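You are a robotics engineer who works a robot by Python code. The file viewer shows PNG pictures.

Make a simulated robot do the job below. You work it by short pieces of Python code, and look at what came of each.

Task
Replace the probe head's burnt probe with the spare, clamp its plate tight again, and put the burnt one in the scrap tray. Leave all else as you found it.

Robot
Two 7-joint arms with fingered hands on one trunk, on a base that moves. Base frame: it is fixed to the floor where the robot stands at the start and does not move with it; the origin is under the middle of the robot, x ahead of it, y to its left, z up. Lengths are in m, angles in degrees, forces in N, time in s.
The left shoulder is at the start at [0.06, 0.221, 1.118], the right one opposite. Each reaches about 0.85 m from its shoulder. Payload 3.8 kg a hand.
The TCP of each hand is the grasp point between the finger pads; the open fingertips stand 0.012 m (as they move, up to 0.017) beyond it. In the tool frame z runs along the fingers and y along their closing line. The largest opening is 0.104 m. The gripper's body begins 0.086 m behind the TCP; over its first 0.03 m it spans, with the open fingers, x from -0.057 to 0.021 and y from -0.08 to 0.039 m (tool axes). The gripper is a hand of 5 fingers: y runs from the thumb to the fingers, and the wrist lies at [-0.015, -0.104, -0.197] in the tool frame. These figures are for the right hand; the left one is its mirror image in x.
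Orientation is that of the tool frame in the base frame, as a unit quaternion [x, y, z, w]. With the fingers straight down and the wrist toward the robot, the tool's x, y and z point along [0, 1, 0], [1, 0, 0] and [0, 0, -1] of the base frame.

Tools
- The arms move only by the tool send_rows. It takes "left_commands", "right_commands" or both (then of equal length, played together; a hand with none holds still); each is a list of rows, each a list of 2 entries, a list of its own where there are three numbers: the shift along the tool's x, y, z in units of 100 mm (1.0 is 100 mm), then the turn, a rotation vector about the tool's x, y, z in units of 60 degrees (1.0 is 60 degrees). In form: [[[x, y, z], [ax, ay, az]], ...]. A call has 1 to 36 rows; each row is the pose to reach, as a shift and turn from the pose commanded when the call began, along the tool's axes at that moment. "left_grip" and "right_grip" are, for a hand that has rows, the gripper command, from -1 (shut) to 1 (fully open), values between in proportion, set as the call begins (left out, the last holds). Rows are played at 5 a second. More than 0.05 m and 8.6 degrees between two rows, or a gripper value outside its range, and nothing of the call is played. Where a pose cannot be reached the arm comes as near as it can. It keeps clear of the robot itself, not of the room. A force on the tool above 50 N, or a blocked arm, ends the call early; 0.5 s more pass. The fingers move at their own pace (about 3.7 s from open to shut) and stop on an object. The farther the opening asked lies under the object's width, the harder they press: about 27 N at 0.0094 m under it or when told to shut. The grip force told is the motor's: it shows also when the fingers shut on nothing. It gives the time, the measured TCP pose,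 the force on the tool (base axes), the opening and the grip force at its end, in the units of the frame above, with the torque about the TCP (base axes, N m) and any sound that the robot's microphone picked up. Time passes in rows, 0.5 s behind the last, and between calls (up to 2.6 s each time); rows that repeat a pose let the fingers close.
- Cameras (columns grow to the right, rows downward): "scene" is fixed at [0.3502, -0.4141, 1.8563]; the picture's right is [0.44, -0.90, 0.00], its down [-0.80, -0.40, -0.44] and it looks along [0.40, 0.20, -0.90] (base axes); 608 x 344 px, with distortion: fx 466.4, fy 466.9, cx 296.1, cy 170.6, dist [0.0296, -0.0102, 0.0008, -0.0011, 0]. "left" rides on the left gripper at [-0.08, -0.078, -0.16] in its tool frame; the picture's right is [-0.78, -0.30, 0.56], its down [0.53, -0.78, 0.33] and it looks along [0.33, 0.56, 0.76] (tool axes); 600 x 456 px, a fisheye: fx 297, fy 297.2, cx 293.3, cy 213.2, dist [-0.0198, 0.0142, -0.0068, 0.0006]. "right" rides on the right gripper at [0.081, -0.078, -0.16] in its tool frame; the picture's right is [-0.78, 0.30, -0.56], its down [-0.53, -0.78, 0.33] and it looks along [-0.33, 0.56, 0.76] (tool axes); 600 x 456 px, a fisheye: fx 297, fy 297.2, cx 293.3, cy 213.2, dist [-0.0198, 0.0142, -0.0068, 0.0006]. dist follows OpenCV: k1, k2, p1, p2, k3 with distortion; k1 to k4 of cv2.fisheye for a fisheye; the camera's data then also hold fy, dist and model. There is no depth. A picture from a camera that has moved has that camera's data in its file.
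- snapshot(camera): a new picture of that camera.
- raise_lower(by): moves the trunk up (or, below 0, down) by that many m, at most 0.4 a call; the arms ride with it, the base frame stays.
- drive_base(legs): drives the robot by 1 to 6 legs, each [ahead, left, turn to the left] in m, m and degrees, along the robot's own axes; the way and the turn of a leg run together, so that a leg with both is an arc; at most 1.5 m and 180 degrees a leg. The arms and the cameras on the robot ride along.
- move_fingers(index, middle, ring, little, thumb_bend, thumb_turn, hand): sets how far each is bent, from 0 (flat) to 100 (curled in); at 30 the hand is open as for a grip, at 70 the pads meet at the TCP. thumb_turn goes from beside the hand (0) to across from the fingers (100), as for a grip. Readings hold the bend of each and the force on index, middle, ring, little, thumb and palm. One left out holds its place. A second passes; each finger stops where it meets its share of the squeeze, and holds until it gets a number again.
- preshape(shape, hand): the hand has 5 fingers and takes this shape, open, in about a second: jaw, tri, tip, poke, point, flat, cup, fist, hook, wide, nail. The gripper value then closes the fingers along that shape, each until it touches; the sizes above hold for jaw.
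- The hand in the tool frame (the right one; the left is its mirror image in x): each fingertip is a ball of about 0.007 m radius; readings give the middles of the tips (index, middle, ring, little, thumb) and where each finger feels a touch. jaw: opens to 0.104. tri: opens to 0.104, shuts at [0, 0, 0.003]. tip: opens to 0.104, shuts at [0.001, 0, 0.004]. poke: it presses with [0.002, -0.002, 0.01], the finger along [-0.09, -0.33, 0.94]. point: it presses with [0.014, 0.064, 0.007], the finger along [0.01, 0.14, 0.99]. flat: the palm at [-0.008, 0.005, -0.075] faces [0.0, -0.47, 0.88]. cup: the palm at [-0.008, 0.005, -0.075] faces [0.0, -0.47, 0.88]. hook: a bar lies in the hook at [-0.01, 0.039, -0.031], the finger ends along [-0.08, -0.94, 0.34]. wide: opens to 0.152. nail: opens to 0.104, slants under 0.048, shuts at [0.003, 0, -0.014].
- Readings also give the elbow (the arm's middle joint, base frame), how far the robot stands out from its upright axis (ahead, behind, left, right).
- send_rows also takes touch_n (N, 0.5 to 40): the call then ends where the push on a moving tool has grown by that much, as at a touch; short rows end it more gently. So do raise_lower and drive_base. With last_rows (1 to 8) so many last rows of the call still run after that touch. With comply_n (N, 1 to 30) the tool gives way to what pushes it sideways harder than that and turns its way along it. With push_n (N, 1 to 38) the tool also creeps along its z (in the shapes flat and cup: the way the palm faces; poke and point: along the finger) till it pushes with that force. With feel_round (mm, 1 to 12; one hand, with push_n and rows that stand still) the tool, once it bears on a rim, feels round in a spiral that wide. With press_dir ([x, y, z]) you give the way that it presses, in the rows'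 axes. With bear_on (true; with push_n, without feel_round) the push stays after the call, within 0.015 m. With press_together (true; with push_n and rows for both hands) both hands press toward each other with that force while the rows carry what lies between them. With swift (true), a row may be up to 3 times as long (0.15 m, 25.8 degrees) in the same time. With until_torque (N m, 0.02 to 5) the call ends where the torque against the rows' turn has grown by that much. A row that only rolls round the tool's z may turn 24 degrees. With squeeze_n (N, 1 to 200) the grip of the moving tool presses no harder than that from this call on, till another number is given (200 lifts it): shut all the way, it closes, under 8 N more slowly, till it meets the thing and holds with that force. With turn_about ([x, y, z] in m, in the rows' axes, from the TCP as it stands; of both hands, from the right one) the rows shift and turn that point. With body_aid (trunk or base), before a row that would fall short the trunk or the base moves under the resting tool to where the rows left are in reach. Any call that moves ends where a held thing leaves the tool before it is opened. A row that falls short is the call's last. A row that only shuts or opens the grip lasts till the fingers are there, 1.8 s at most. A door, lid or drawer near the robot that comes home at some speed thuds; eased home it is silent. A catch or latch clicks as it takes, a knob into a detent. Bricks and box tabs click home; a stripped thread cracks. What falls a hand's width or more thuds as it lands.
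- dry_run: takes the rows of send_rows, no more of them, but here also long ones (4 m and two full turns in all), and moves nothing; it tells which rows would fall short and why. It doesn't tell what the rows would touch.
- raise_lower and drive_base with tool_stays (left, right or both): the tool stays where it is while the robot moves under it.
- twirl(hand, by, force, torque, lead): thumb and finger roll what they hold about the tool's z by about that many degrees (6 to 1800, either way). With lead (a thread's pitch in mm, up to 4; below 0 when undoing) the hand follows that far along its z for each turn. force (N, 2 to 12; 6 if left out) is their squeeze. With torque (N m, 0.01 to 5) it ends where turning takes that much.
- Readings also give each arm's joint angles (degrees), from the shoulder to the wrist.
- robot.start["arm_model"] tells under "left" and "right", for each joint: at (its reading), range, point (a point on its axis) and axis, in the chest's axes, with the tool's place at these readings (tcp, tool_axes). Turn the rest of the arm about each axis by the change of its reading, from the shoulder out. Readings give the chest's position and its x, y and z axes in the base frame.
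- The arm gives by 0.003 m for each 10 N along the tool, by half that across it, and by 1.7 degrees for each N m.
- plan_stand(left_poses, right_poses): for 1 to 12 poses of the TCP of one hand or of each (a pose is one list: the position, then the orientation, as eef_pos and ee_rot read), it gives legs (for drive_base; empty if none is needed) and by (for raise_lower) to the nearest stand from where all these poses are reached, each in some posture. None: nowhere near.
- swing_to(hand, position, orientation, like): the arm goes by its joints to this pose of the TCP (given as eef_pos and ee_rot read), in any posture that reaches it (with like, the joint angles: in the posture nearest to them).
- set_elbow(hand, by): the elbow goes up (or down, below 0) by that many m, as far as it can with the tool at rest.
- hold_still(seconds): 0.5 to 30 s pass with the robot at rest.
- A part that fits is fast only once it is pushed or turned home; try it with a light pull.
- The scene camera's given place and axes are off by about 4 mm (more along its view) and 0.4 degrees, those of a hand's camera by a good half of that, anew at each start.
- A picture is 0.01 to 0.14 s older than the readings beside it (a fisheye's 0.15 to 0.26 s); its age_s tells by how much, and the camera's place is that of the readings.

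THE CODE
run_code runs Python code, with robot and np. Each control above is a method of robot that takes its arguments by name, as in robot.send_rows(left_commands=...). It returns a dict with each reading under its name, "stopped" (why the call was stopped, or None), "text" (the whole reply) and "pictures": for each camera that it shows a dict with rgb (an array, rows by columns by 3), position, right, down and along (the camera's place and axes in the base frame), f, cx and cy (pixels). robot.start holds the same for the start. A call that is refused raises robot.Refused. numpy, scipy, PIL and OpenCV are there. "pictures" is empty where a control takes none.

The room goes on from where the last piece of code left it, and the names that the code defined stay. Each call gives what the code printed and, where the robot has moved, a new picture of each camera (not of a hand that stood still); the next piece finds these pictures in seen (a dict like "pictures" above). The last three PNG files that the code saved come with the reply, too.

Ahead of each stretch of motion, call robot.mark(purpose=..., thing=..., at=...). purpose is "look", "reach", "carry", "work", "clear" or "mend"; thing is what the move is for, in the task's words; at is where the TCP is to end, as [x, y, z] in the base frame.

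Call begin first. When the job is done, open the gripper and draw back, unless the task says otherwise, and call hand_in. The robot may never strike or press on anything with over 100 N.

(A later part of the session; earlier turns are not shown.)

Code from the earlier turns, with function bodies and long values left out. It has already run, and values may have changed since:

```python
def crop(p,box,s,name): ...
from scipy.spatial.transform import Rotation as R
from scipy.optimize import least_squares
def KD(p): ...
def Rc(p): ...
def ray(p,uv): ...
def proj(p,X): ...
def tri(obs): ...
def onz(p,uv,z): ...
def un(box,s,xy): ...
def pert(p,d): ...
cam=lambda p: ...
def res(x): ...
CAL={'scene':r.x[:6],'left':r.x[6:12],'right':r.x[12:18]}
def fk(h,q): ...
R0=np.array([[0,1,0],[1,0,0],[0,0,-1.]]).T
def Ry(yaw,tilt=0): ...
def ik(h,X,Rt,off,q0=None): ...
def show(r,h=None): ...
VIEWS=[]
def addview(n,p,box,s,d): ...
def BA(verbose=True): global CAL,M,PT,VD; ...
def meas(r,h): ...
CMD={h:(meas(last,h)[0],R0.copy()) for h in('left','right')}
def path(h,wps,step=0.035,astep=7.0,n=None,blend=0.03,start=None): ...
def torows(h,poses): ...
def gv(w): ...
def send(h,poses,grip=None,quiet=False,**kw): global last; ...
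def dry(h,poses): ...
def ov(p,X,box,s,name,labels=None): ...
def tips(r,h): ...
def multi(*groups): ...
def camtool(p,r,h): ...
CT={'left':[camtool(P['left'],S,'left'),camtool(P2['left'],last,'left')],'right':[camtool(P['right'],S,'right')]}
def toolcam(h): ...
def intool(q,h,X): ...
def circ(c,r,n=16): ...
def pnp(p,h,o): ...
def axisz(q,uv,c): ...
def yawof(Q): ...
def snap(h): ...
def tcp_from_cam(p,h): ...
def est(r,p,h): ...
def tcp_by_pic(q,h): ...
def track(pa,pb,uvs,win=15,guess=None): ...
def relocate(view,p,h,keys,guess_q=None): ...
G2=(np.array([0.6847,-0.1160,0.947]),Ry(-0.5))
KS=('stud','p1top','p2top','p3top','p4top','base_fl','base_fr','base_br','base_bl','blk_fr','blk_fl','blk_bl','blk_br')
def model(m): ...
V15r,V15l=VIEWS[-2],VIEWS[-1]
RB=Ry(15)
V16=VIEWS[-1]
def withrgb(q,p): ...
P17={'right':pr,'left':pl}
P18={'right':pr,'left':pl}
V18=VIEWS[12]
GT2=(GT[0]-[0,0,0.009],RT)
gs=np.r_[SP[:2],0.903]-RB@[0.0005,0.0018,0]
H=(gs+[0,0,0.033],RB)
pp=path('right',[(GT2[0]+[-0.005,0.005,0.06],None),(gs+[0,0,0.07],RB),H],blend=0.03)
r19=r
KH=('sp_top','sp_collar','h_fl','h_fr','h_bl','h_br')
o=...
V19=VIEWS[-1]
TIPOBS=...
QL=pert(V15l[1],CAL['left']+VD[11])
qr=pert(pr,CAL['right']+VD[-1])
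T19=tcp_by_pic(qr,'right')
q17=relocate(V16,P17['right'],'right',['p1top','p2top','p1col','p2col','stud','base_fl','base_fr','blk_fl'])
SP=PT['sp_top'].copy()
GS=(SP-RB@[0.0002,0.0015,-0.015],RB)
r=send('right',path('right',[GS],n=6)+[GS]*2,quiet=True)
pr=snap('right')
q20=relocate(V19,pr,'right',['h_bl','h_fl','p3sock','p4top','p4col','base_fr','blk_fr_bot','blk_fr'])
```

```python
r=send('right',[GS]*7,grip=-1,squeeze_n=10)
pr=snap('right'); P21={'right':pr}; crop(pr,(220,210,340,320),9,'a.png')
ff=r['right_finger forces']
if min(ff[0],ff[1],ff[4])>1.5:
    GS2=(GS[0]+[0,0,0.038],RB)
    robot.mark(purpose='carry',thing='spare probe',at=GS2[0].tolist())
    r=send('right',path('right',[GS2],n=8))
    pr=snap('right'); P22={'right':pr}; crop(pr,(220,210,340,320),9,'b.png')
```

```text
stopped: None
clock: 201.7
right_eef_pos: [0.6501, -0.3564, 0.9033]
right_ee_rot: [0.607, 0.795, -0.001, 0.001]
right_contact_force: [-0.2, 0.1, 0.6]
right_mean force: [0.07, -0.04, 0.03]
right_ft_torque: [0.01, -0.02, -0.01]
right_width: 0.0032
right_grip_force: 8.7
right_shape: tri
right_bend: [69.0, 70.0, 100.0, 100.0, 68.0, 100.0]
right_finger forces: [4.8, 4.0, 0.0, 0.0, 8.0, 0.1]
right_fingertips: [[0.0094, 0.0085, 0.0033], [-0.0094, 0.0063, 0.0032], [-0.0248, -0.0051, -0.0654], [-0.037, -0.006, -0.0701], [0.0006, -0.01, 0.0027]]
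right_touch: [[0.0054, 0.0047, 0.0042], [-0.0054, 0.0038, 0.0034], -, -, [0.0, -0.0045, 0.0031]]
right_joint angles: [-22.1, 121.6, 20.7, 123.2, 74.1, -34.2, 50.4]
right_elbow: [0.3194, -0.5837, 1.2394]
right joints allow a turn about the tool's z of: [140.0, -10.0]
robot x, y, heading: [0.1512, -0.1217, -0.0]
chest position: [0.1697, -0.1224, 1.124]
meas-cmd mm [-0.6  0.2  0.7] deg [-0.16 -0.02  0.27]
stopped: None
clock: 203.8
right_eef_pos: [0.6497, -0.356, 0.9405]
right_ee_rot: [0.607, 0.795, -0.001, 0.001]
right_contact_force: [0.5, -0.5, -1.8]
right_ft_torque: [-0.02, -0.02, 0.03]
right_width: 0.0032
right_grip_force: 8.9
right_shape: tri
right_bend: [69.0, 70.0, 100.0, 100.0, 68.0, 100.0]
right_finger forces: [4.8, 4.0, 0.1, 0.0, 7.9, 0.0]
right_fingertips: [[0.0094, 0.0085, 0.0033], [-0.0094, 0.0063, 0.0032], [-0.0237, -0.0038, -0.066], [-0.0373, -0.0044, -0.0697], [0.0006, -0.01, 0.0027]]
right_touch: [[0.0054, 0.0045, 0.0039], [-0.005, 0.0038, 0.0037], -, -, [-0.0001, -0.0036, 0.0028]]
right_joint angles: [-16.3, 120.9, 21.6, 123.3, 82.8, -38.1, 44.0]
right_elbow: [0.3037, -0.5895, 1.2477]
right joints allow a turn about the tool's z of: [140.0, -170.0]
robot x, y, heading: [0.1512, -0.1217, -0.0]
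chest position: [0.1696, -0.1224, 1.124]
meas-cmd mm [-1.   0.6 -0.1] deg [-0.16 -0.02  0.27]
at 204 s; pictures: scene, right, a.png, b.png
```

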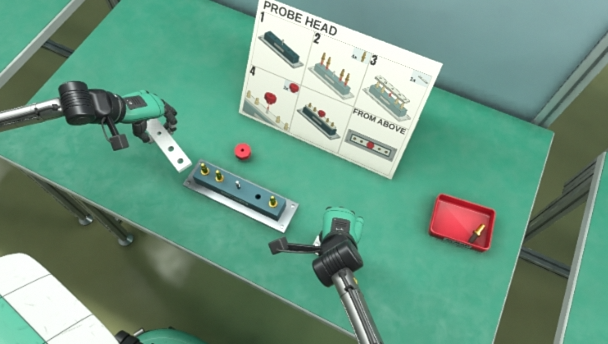

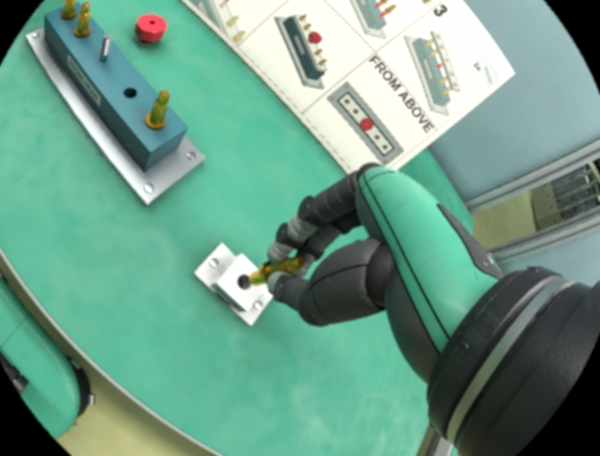

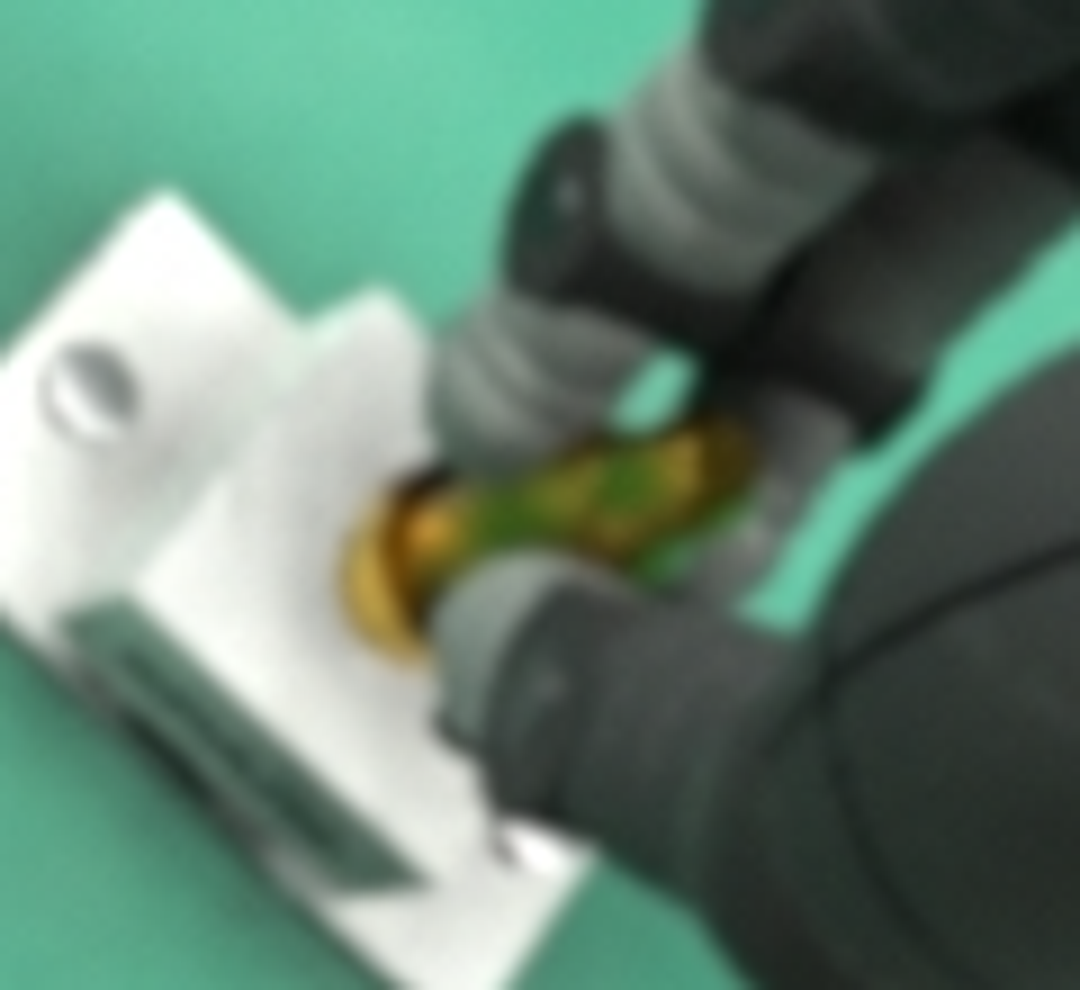

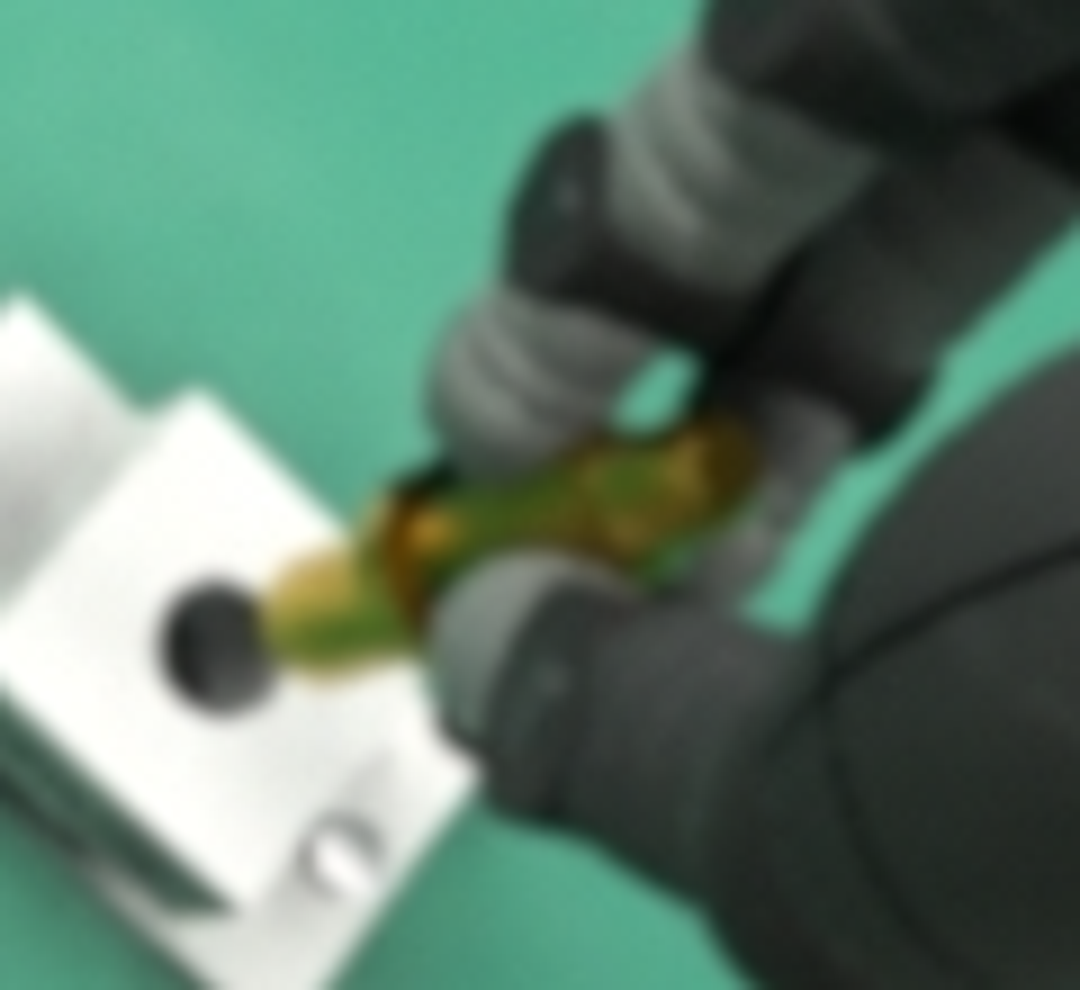

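```python
SK=PT['p3sock'].copy()
gi=np.r_[SK[:2],0.9166]-RB@[0.0002,0.0017,0]
H=(gi+[0,0,0.030],RB)
pp=path('right',[(np.r_[GS2[0][:2]+[0.002,0.012],0.995],None),(np.r_[gi[:2],0.995],None),H],blend=0.022,step=0.028)
robot.mark(purpose='carry',thing='spare probe',at=gi.tolist())
r=send('right',pp+[H]*2)
pr=snap('right'); pl=snap('left'); P23={'right':pr,'left':pl}; r23=r
crop(pr,(230,235,320,305),13,'a.png');crop(pl,(470,0,530,85),13,'b.png')
q23=relocate(V18,pr,'right',['p1top','p2top','p1col','p2col','stud','base_fl','base_fr','blk_fl','blk_fr_bot']); T23=tcp_by_pic(q23,'right')
u=np.array([V15l[2][k] for k in ('p2top','stud','p2col','base_fr','blk_fr')]); print(track(V15l[1],pl,u)-u)
```

```text
stopped: None
clock: 207.1
right_eef_pos: [0.6808, -0.1665, 0.9454]
right_ee_rot: [0.607, 0.795, -0.001, 0.001]
right_contact_force: [-0.2, 0.2, -1.3]
right_mean force: [-0.15, 0.26, -0.35]
right_ft_torque: [-0.01, 0.01, 0.01]
right_width: 0.0028
right_grip_force: 9.3
right_shape: tri
right_bend: [69.0, 70.0, 100.0, 100.0, 68.0, 100.0]
right_finger forces: [5.3, 4.4, 0.1, 0.0, 7.8, 0.0]
right_fingertips: [[0.0094, 0.0085, 0.0033], [-0.0095, 0.0074, 0.0039], [-0.0237, -0.0038, -0.066], [-0.0373, -0.0044, -0.0697], [0.0006, -0.01, 0.0027]]
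right_touch: [[0.0052, 0.0052, 0.0039], [-0.0044, 0.0044, 0.0039], -, -, [0.0, -0.0041, 0.0026]]
right_joint angles: [-48.6, 145.2, 60.4, 111.6, 74.3, -53.0, 69.1]
right_elbow: [0.4324, -0.4885, 1.236]
right joints allow a turn about the tool's z of: [20.0, -80.0]
robot x, y, heading: [0.1512, -0.1217, -0.0]
chest position: [0.1696, -0.1206, 1.1241]
meas-cmd mm [-1.1  0.8 -1.2] deg [-0.16 -0.02  0.27]
pnp [-0.0004 -0.0003  0.0002  0.002   0.0015 -0.0025] res [-1.   0.9 -0.4  1.2  0.8 -1.1  0.2 -1.2 -0.  -0.8 -0.5 -1.   0.4  0.2  0.5  1.5  0.2  0. ]
TCP by picture [ 0.6818 -0.1671  0.9456] yaw 15.32 z axis [ 0.0031 -0.0028 -1.    ]
[[ 0.0035 -0.045 ]
 [-0.1238  0.0728]
 [-0.1302 -0.146 ]
 [-0.0318 -0.0511]
 [-0.6374  0.7308]]
at 207 s; pictures: scene, right, a.png, b.png
```

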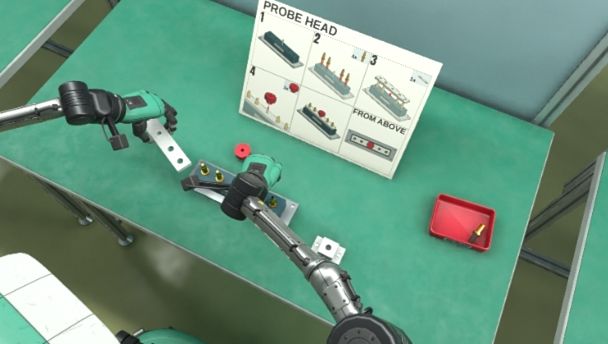

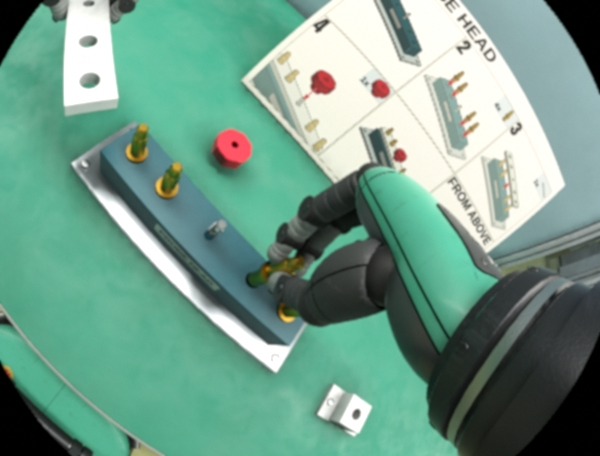

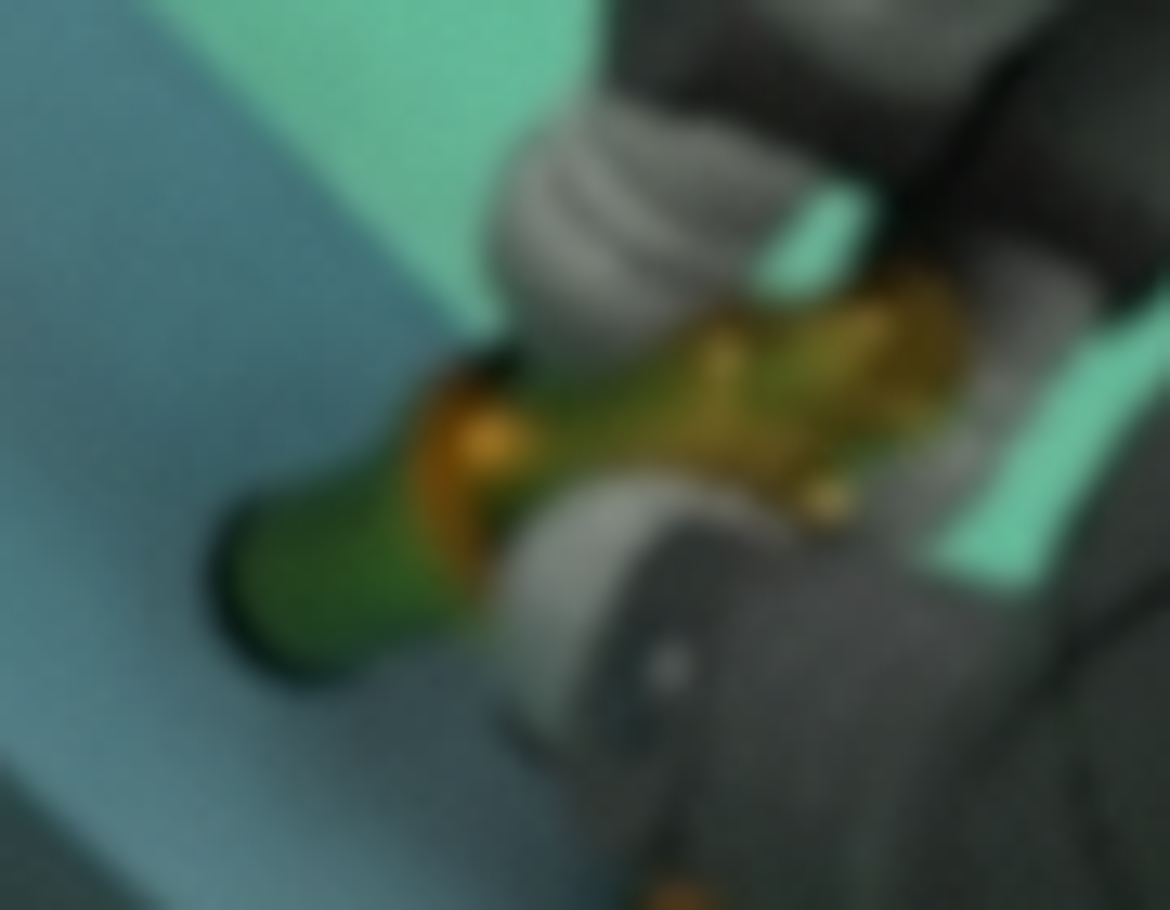

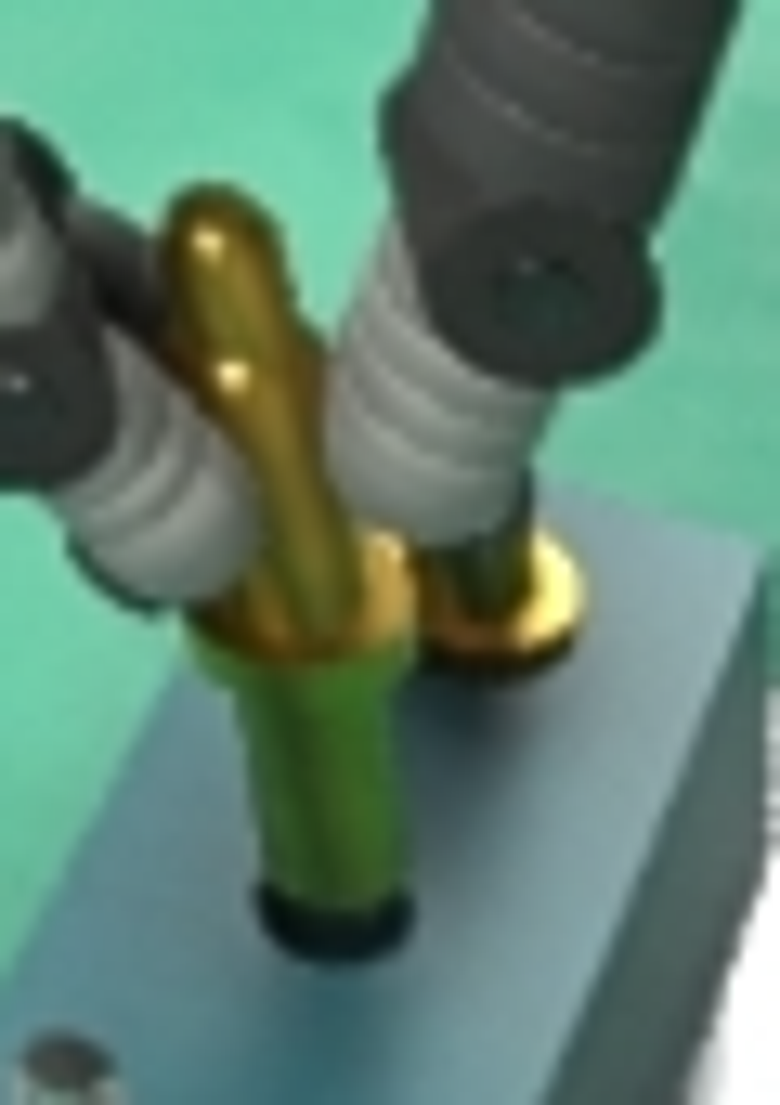

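```python
print('sock px R',(proj(q23,SK)[0]-[230,235]+.5)*13,'L',(proj(QL,SK)[0]-[470,0]+.5)*13)
sock=tri([(q23,un((230,235),13,(298,590))),(QL,un((470,0),13,(335,905)))])
top=tri([(q23,un((230,235),13,(920,335))),(QL,un((470,0),13,(217,218)))]); bot=tri([(q23,un((230,235),13,(316,565))),(QL,un((470,0),13,(337,874)))])
print(sock,top,bot,SK)
ov(q23,np.vstack([circ(SK,0.0068),circ(bot[0],0.0058)]),(230,235,320,305),13,'a.png');ov(withrgb(QL,pl),np.vstack([circ(SK,0.0068),circ(bot[0],0.0058)]),(470,0,530,85),13,'b.png')
```

```text
sock px R [298.0353 583.111 ] L [337.025  906.8691]
(array([ 0.6836, -0.1671,  0.8941]), array([ 0.183 , -0.1598,  0.2491,  0.1616])) (array([ 0.6851, -0.1658,  0.9606]), array([-0.1136,  0.0906, -0.1514, -0.1194])) (array([ 0.6829, -0.1656,  0.8995]), array([-0.08  ,  0.0695, -0.1091, -0.0711])) [ 0.6835 -0.1667  0.8945]
at 207 s; pictures: a.png, b.png
```

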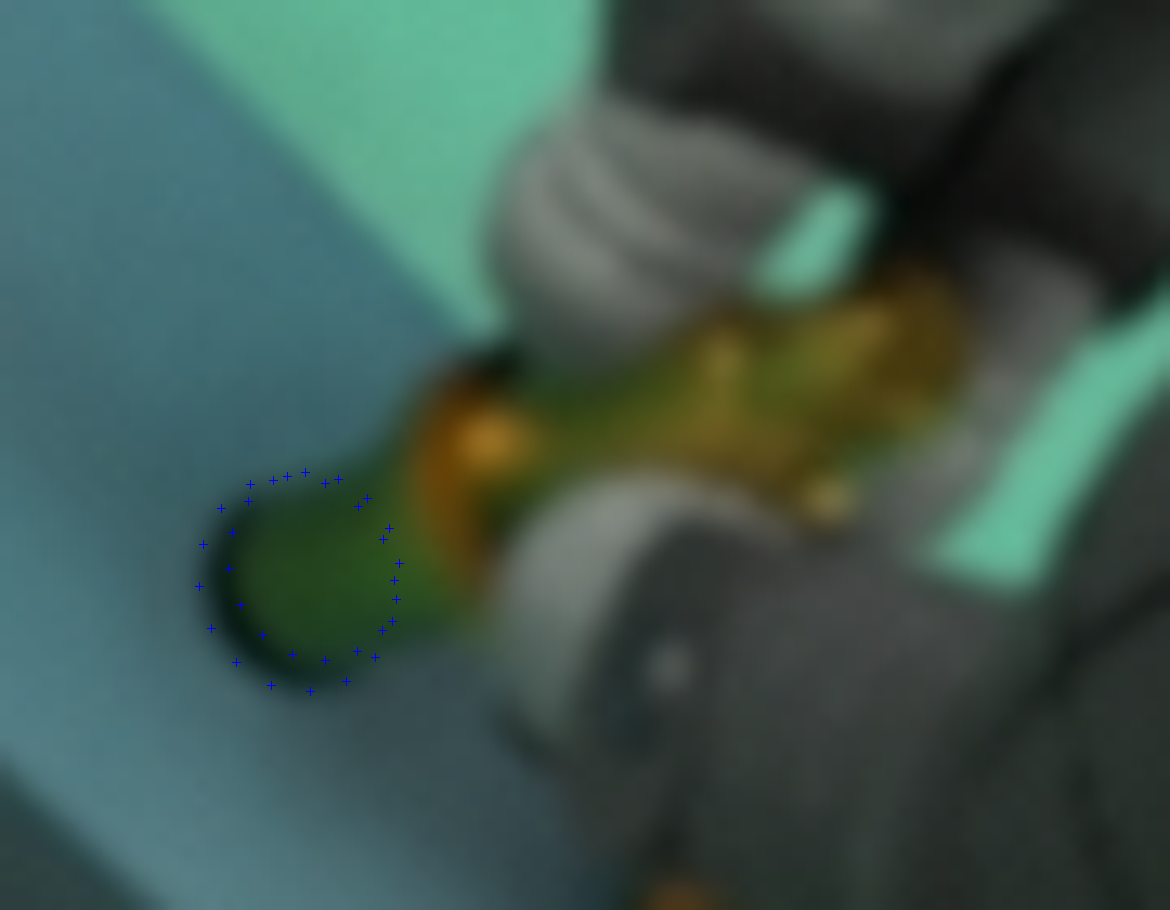

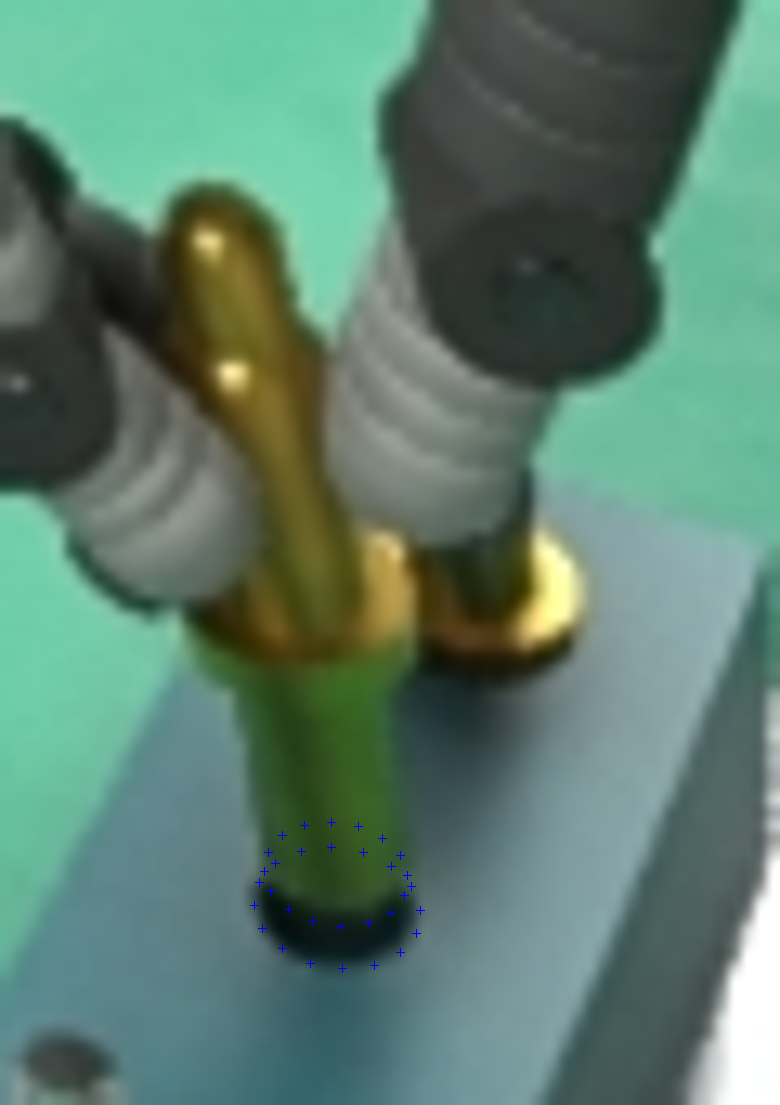

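```python
CMD['right']=(T23[0].copy(),Ry(15.3))
dR=R.from_euler('y',-1.8,degrees=True).as_matrix()
b0=np.array([0.6828,-0.1657,0.8998]); b1=np.r_[SK[:2],0.898]
A=(b1+dR@(T23[0]-b0),dR@Ry(15.3)); A2=(A[0]-[0,0,0.012],A[1])
robot.mark(purpose='work',thing='spare probe',at=(A[0]-[0,0,0.028]).tolist())
r=send('right',path('right',[A],n=3)+path('right',[A2],n=7,start=A),touch_n=2.5)
pr=snap('right'); pl=snap('left'); P24={'right':pr,'left':pl}; r24=r
crop(pr,(230,235,320,305),13,'a.png');crop(pl,(470,0,530,85),13,'b.png')
```

```text
stopped: None
clock: 209.6
right_eef_pos: [0.6806, -0.1678, 0.9305]
right_ee_rot: [0.606, 0.795, 0.009, 0.014]
right_contact_force: [0.1, 0.5, -1.2]
right_ft_torque: [0.01, 0.03, -0.05]
right_width: 0.0028
right_grip_force: 9.2
right_shape: tri
right_bend: [69.0, 70.0, 100.0, 100.0, 68.0, 100.0]
right_finger forces: [5.5, 4.5, 0.0, 0.1, 7.8, 0.0]
right_fingertips: [[0.0094, 0.0085, 0.0033], [-0.0095, 0.0074, 0.0039], [-0.0237, -0.0038, -0.066], [-0.0373, -0.0044, -0.0697], [0.0006, -0.01, 0.0027]]
right_touch: [[0.0051, 0.0052, 0.0044], [-0.0048, 0.0038, 0.0034], -, -, [-0.0005, -0.0034, 0.0031]]
right_joint angles: [-49.5, 144.8, 58.6, 113.7, 68.4, -51.8, 73.6]
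right_elbow: [0.4325, -0.4868, 1.2299]
right joints allow a turn about the tool's z of: [20.0, -80.0]
robot x, y, heading: [0.1512, -0.1217, -0.0]
chest position: [0.1697, -0.1205, 1.1241]
meas-cmd mm [-0.5  0.3 -1.2] deg [-0.15 -0.1   0.06]
at 210 s; pictures: scene, right, a.png, b.png
```

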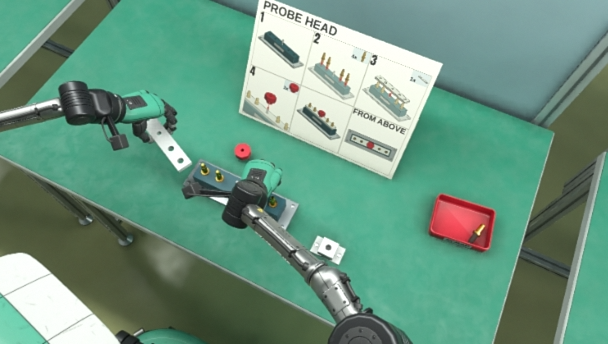

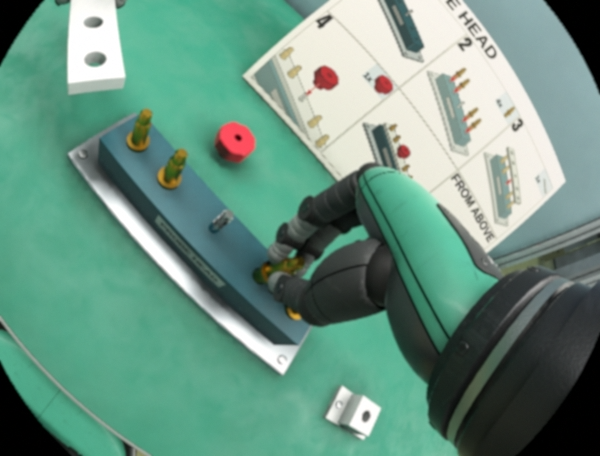

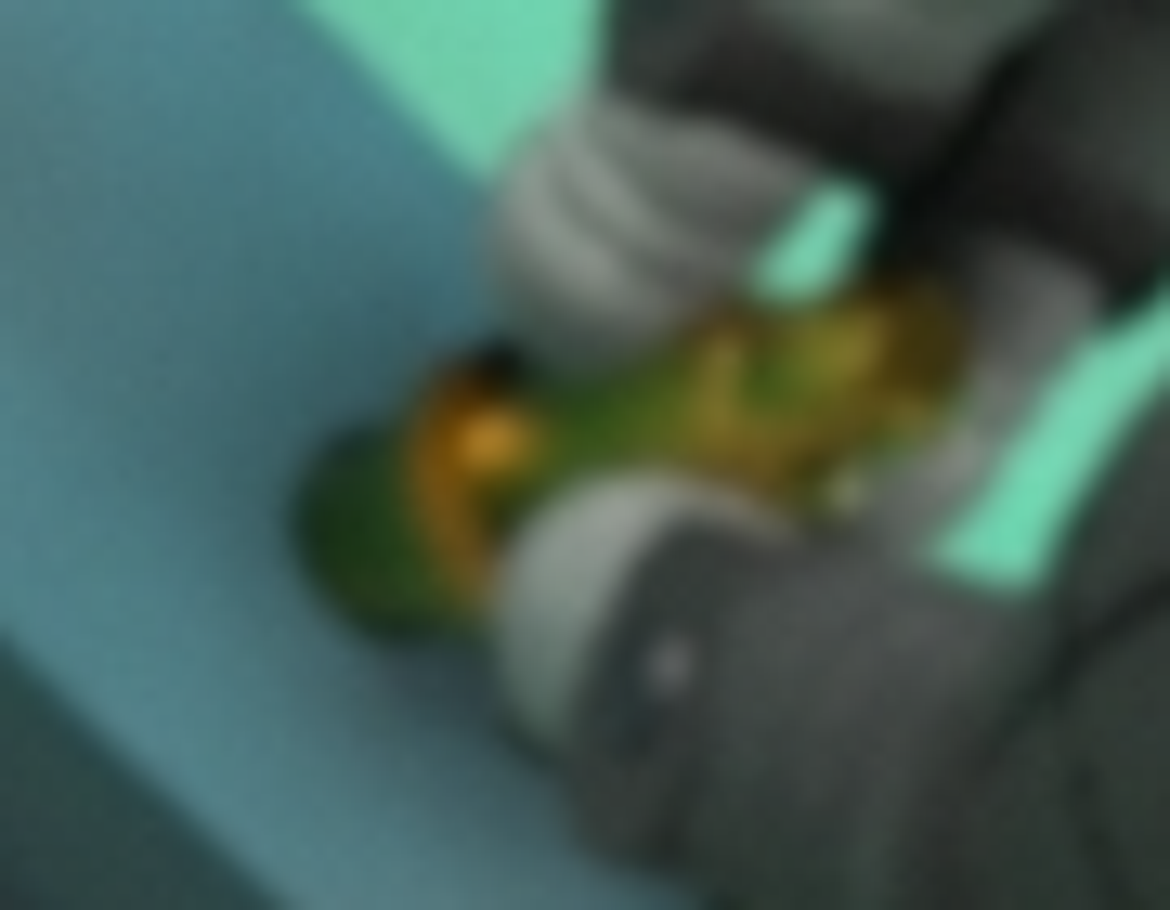

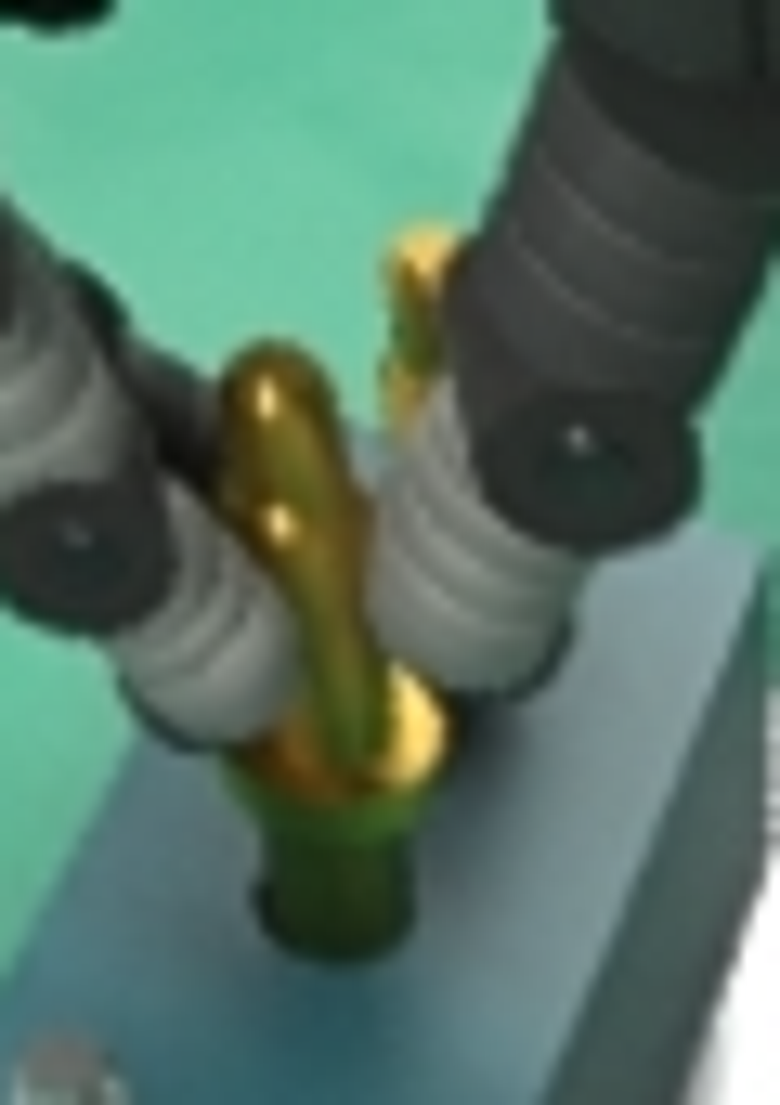

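```python
A3=(A2[0]+[0.0004,0,-0.018],A2[1])
r=send('right',path('right',[A3],n=9),touch_n=3.5)
pl=snap('left'); ov(withrgb(QL,pl),np.vstack([circ(PT['p3col'],0.0095),PT['p3top']]),(470,15,530,90),13,'b.png')
```

```text
stopped: stopped in row 9 (right hand): the force on the tool changed by as much as was asked; the commanded pose now lies on the row's line, as far along as the tool got
clock: 212.0
right_eef_pos: [0.6811, -0.1692, 0.9156]
right_ee_rot: [0.606, 0.795, 0.009, 0.014]
right_contact_force: [1.2, -0.8, 2.6]
right_ft_torque: [-0.02, 0.0, 0.03]
right_width: 0.0035
right_grip_force: 10.0
right_shape: tri
right_bend: [69.0, 70.0, 100.0, 100.0, 68.0, 100.0]
right_finger forces: [5.6, 5.5, 0.1, 0.1, 8.2, 0.0]
right_fingertips: [[0.0105, 0.0084, 0.0033], [-0.0095, 0.0074, 0.0039], [-0.0237, -0.0038, -0.066], [-0.0373, -0.0044, -0.0697], [0.0006, -0.01, 0.0027]]
right_touch: [[0.0056, 0.0049, 0.004], [-0.0043, 0.0041, 0.005], -, -, [0.0003, -0.0039, 0.0025]]
right_joint angles: [-50.9, 145.5, 57.6, 113.4, 66.0, -50.8, 75.3]
right_elbow: [0.4401, -0.4843, 1.2243]
right joints allow a turn about the tool's z of: [20.0, -80.0]
robot x, y, heading: [0.1512, -0.1217, -0.0]
chest position: [0.1695, -0.1205, 1.1241]
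stopped in row 9 (right hand): the force on the tool changed by as much as was asked; the commanded pose now lies on the row's line, as far along as the tool got
meas-cmd mm [-0.4 -1.1  1.9] deg [-0.15 -0.1   0.06]
at 212 s; pictures: scene, right, b.png
```

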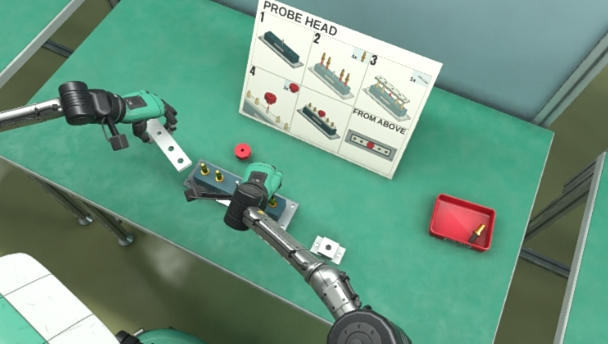

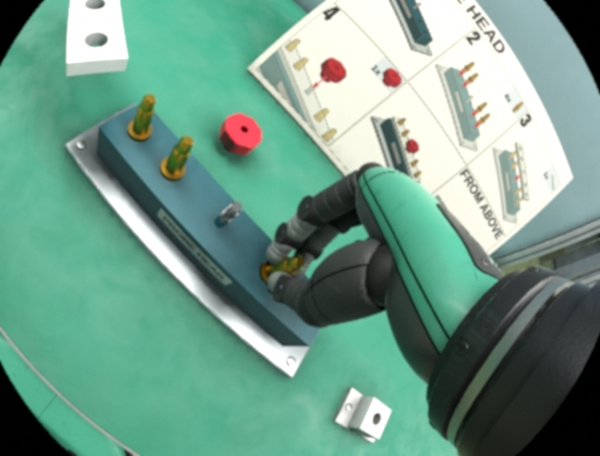

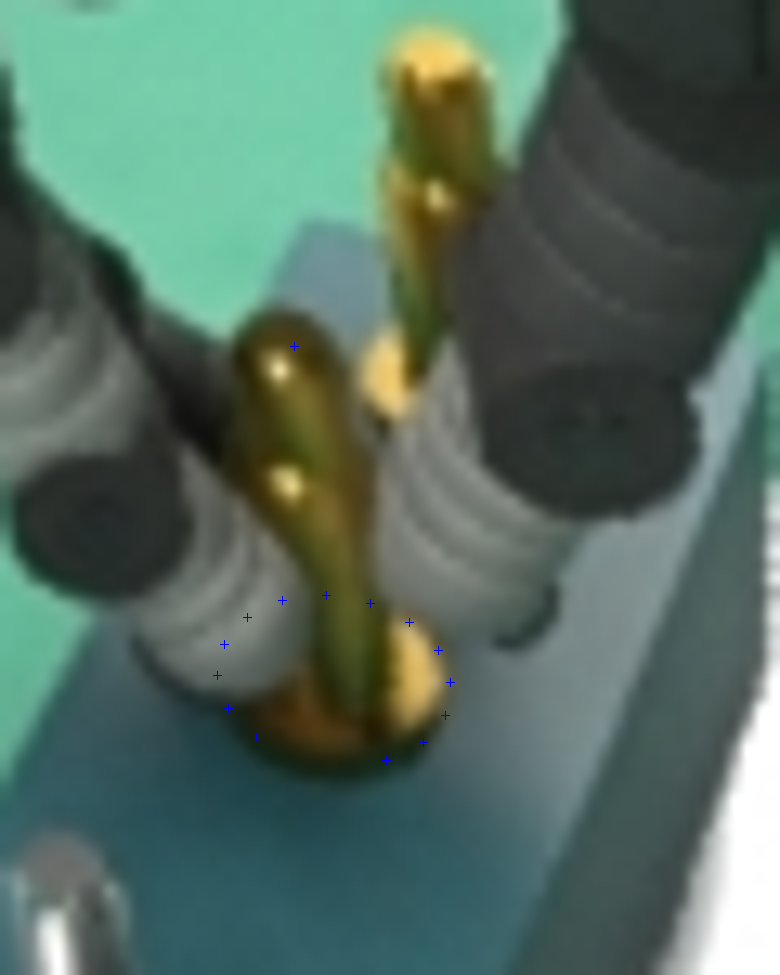

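```python
def camat(h,t,Q):
    tc=pert(toolcam(h),CAL[h]); q=dict(tc); q['position']=t+Q@tc['position']; q['right'],q['down'],q['along']=(Q@Rc(tc)).T; return q
PARK=(np.array([0.69,-0.41,0.965]),Ry(30))
print(proj(camat('right',*PARK),np.array([PT['p1top'],PT['stud']+[0,0,0.04],PT['stud'],PT['p4top']])),camat('right',*PARK)['position'])
CMD['right']=(np.array([0.6814,-0.1683,0.9152]),A2[1])
robot.mark(purpose='clear',thing='spare probe',at=PARK[0].tolist())
r=send('right',[CMD['right']]*3,grip=gv(0.03),quiet=True); print(r['right_width'],r['right_finger forces'])
pp=path('right',[(np.r_[CMD['right'][0][:2],0.975],None),PARK],blend=0.025)
r=send('right',pp,grip=1.0)
pr=snap('right'); pl=snap('left'); P25={'right':pr,'left':pl}
ov(withrgb(QL,pl),np.vstack([PT['p3col'],PT['p3top']]),(430,10,550,165),7,'b.png')
crop(pl,(190,140,515,390),4.2,'a.png')
```

```text
[[ 99.2422 -20.8485]
 [120.2493  -8.9432]
 [112.7241  22.2034]
 [137.9457  71.7651]] [ 0.5832 -0.3787  1.127 ]
meas-cmd mm [-0.8 -1.2  0. ] deg [-0.15 -0.1   0.06]
0.031 [0.0, 0.0, 0.1, 0.0, 0.0, 0.1]
stopped: None
clock: 216.8
right_eef_pos: [0.69, -0.4103, 0.9681]
right_ee_rot: [0.5, 0.866, 0.0, 0.002]
right_contact_force: [-0.2, -0.3, 0.4]
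right_ft_torque: [0.04, 0.0, -0.01]
right_width: 0.1017
right_grip_force: 0.0
right_shape: tri
right_bend: [31.0, 30.0, 95.0, 97.0, 30.0, 97.0]
right_finger forces: [0.1, 0.1, 0.0, 0.1, 0.1, 0.0]
right_fingertips: [[0.009, 0.0584, 0.003], [-0.0079, 0.0584, 0.0039], [-0.0256, -0.0071, -0.0557], [-0.0357, -0.0076, -0.0618], [-0.0009, -0.0585, 0.002]]
right_joint angles: [-41.5, 107.2, 53.9, 106.3, 100.3, -50.9, 0.1]
right_elbow: [0.307, -0.6134, 1.1706]
right joints allow a turn about the tool's z of: [150.0, -120.0]
robot x, y, heading: [0.1512, -0.1217, -0.0]
chest position: [0.1695, -0.1206, 1.1244]
meas-cmd mm [ 0.  -0.3  3.1] deg [-0.11 -0.2  -0.  ]
at 217 s; pictures: scene, right, b.png, a.png
```

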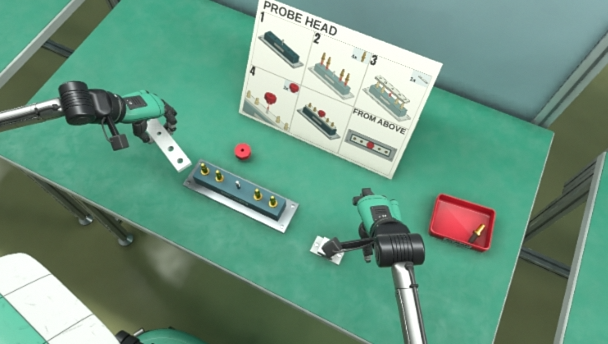

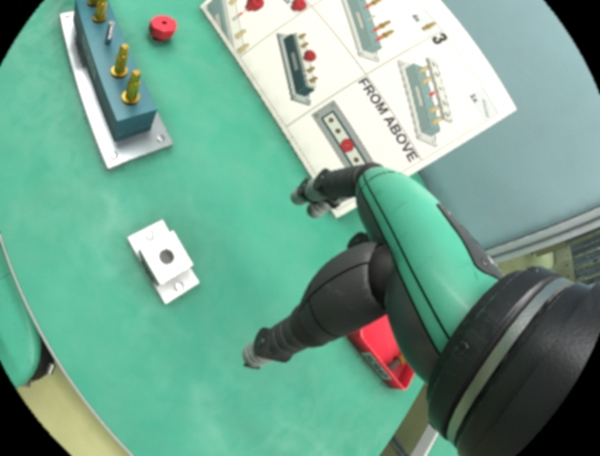

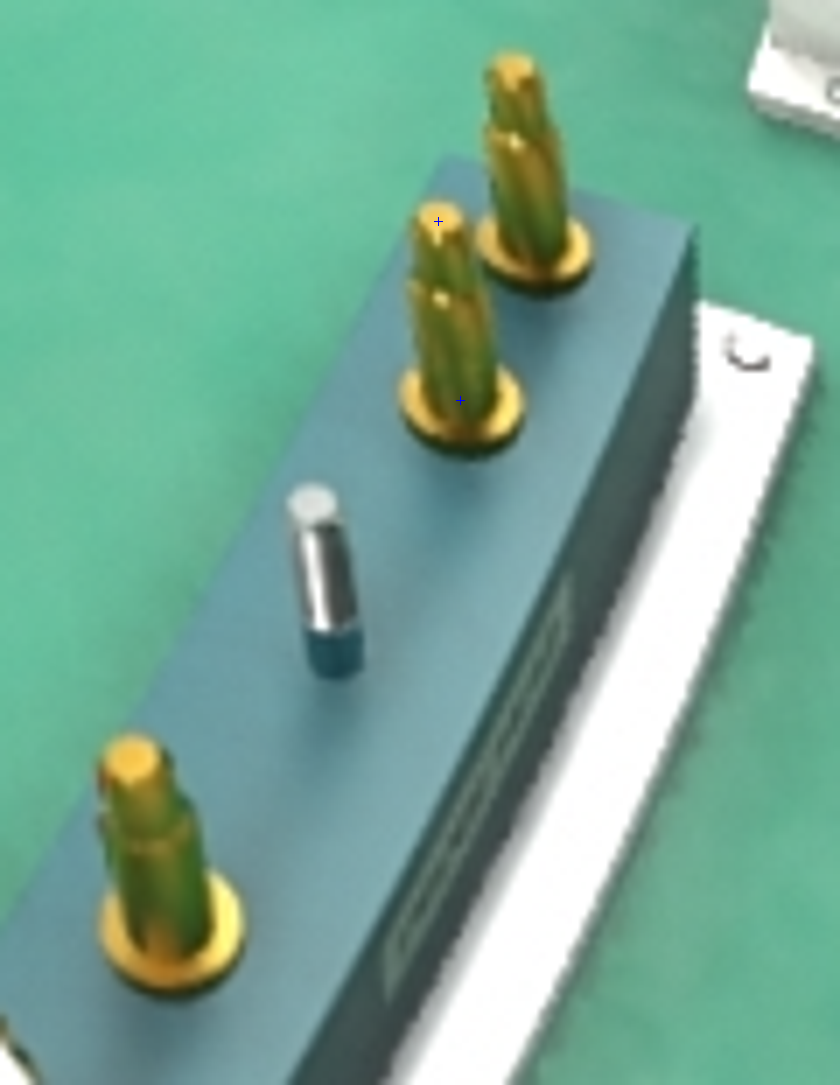

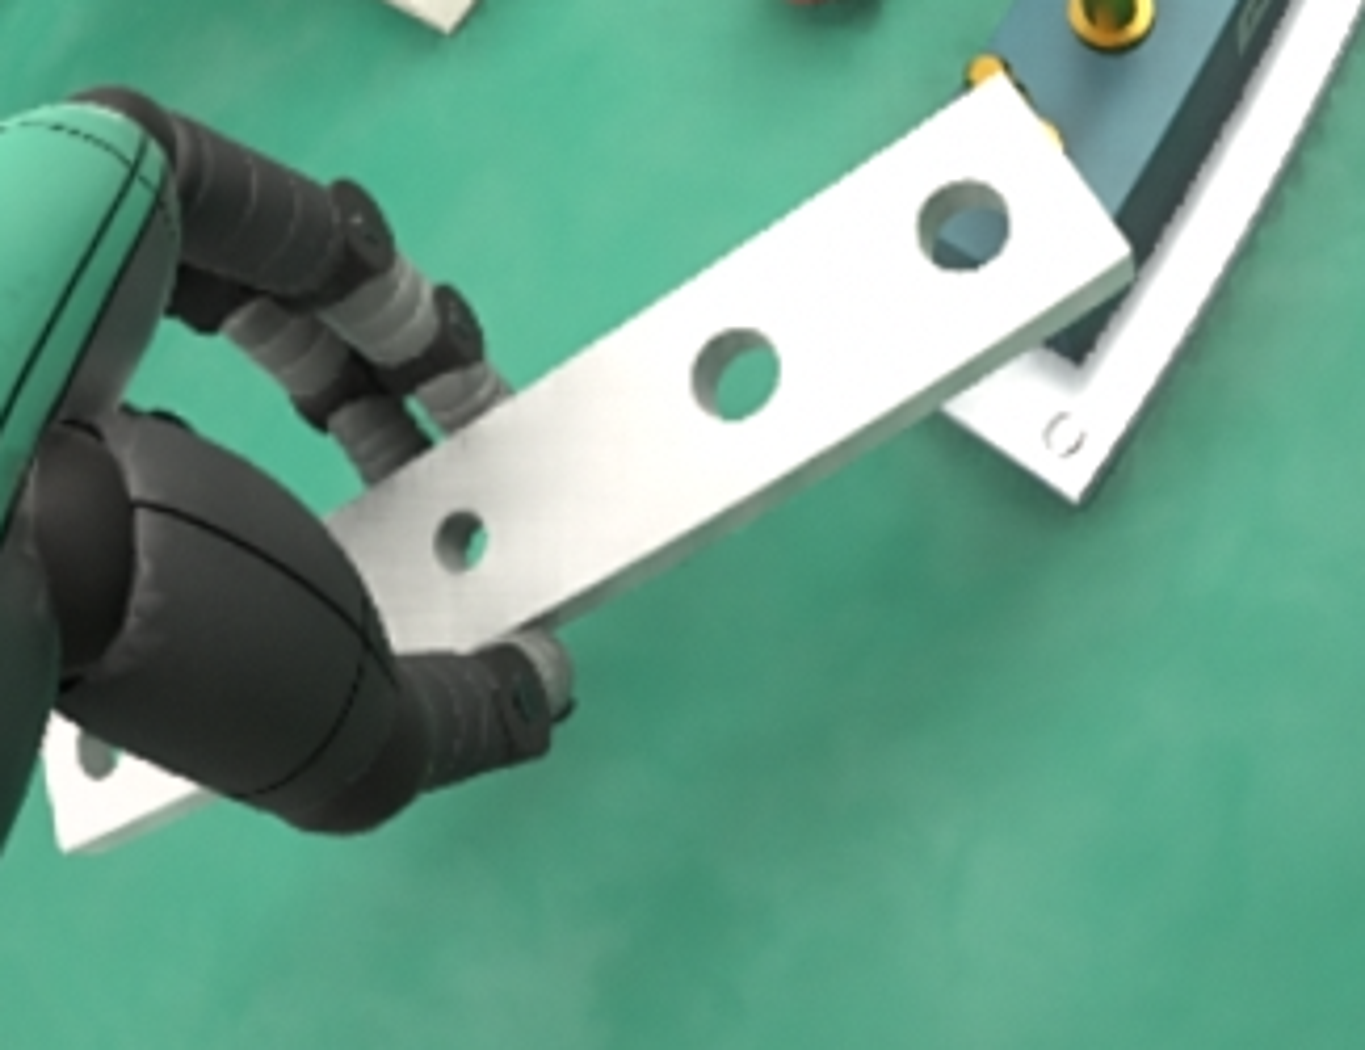

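```python
PLP=dict(br=(M['plx'],-M['ply'],0),fr=(-M['plx'],-M['ply'],0),fl=(-M['plx'],M['ply'],0),h0=(0,0,0),h3=(0,-M['a1'],0),h4=(0,-M['a2'],0))
TCL=pert(toolcam('left'),CAL['left'])
def platefit(uv):
    X=np.array(list(PLP.values()))
    def f(x):
        Q=R0.T@R.from_rotvec(x[3:]).as_matrix()
        return np.r_[(proj(TCL,x[:3]+X@Q.T)-uv).ravel()/0.3,x[4]/0.02,(x[2]+0.002)/0.002]
    r=least_squares(f,np.zeros(6),x_scale=1e-3); print('plate in tool mm',r.x[:3]*1000,'deg',np.degrees(r.x[3:]),(r.fun[:12]*.3).round(1)); return r.x[:3],R0.T@R.from_rotvec(r.x[3:]).as_matrix()
u13=un((190,140),4.2,[(1005,73),(1135,251),(48,848),(462,535),(741,370),(968,226)])
u25=un((190,140),4.2,[(1001,71),(1132,250),(62,853),(460,541),(736,374),(964,225)])
F13=platefit(u13);F25=platefit(u25)
```

```text
plate in tool mm [-0.9759 -1.1564 -2.8458] deg [ 0.7727  0.572  -0.5723] [ 0.1  0.1  0.2  0.2  0.1  0.2  0.1 -0.2 -0.2 -0.2 -0.3 -0.1]
plate in tool mm [-0.2705 -1.8297 -2.3813] deg [-1.0704  0.9683 -0.647 ] [ 0.  -0.2  0.2  0.2 -0.1  0.1  0.4 -0.1 -0.2 -0.1 -0.4  0.2]
at 217 s; pictures: none, as the robot has not moved
```

```python
Qp=G2[1]@F13[1]; tp=G2[0]+G2[1]@F13[0]
Qp=R.from_euler('x',-0.4,degrees=True).as_matrix()@Qp
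Qh=Qp@F25[1].T; th=tp-Qh@F25[0]
HP=(th,Qh); print(th,np.degrees(R.from_matrix(Qh@R0.T).as_rotvec()))
robot.mark(purpose='carry',thing="probe head's plate",at=[th[0],th[1],0.906])
r=send('left',path('left',[(th+[0,0.004,0.014],Qh),HP],step=0.028,blend=0.007)+[HP]*2)
pl=snap('left'); pr=snap('right'); P26={'left':pl,'right':pr}; r26=r
crop(pl,(340,145,515,275),7,'a.png'); crop(pl,(190,250,330,380),8,'b.png'); crop(pr,(50,0,190,175),6,'c.png')
```

```text
[ 0.6854 -0.1166  0.9475] [ 1.4397 -0.4156 -0.4356]
stopped: None
clock: 219.6
left_eef_pos: [0.6851, -0.1148, 0.9447]
left_ee_rot: [0.71, 0.704, 0.014, -0.004]
left_contact_force: [-0.4, 0.0, -0.5]
left_mean force: [0.03, -0.2, -1.38]
left_ft_torque: [0.03, 0.01, 0.01]
left_width: 0.0264
left_grip_force: 11.4
left_shape: tri
left_bend: [60.0, 60.0, 100.0, 100.0, 58.0, 100.0]
left_finger forces: [7.0, 3.8, 0.0, 0.1, 10.6, 0.0]
left_fingertips: [[-0.008, 0.0195, 0.0047], [0.0085, 0.0205, 0.0036], [0.0253, -0.0047, -0.0649], [0.036, -0.0053, -0.0706], [-0.0001, -0.0232, 0.0029]]
left_touch: [[-0.0083, 0.0153, 0.0043], [0.0091, 0.0148, 0.0037], -, -, [0.0002, -0.0195, 0.0027]]
left_joint angles: [120.4, 25.6, -107.0, 105.7, 66.9, -72.3, 84.9]
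left_elbow: [0.4686, 0.2013, 1.2054]
left joints allow a turn about the tool's z of: [160.0, -130.0]
robot x, y, heading: [0.1512, -0.1217, -0.0]
chest position: [0.1697, -0.1207, 1.1236]
meas-cmd mm [-0.3  1.8 -2.8] deg [ 0.02 -0.39 -0.06]
at 220 s; pictures: scene, left, a.png, b.png, c.png
```

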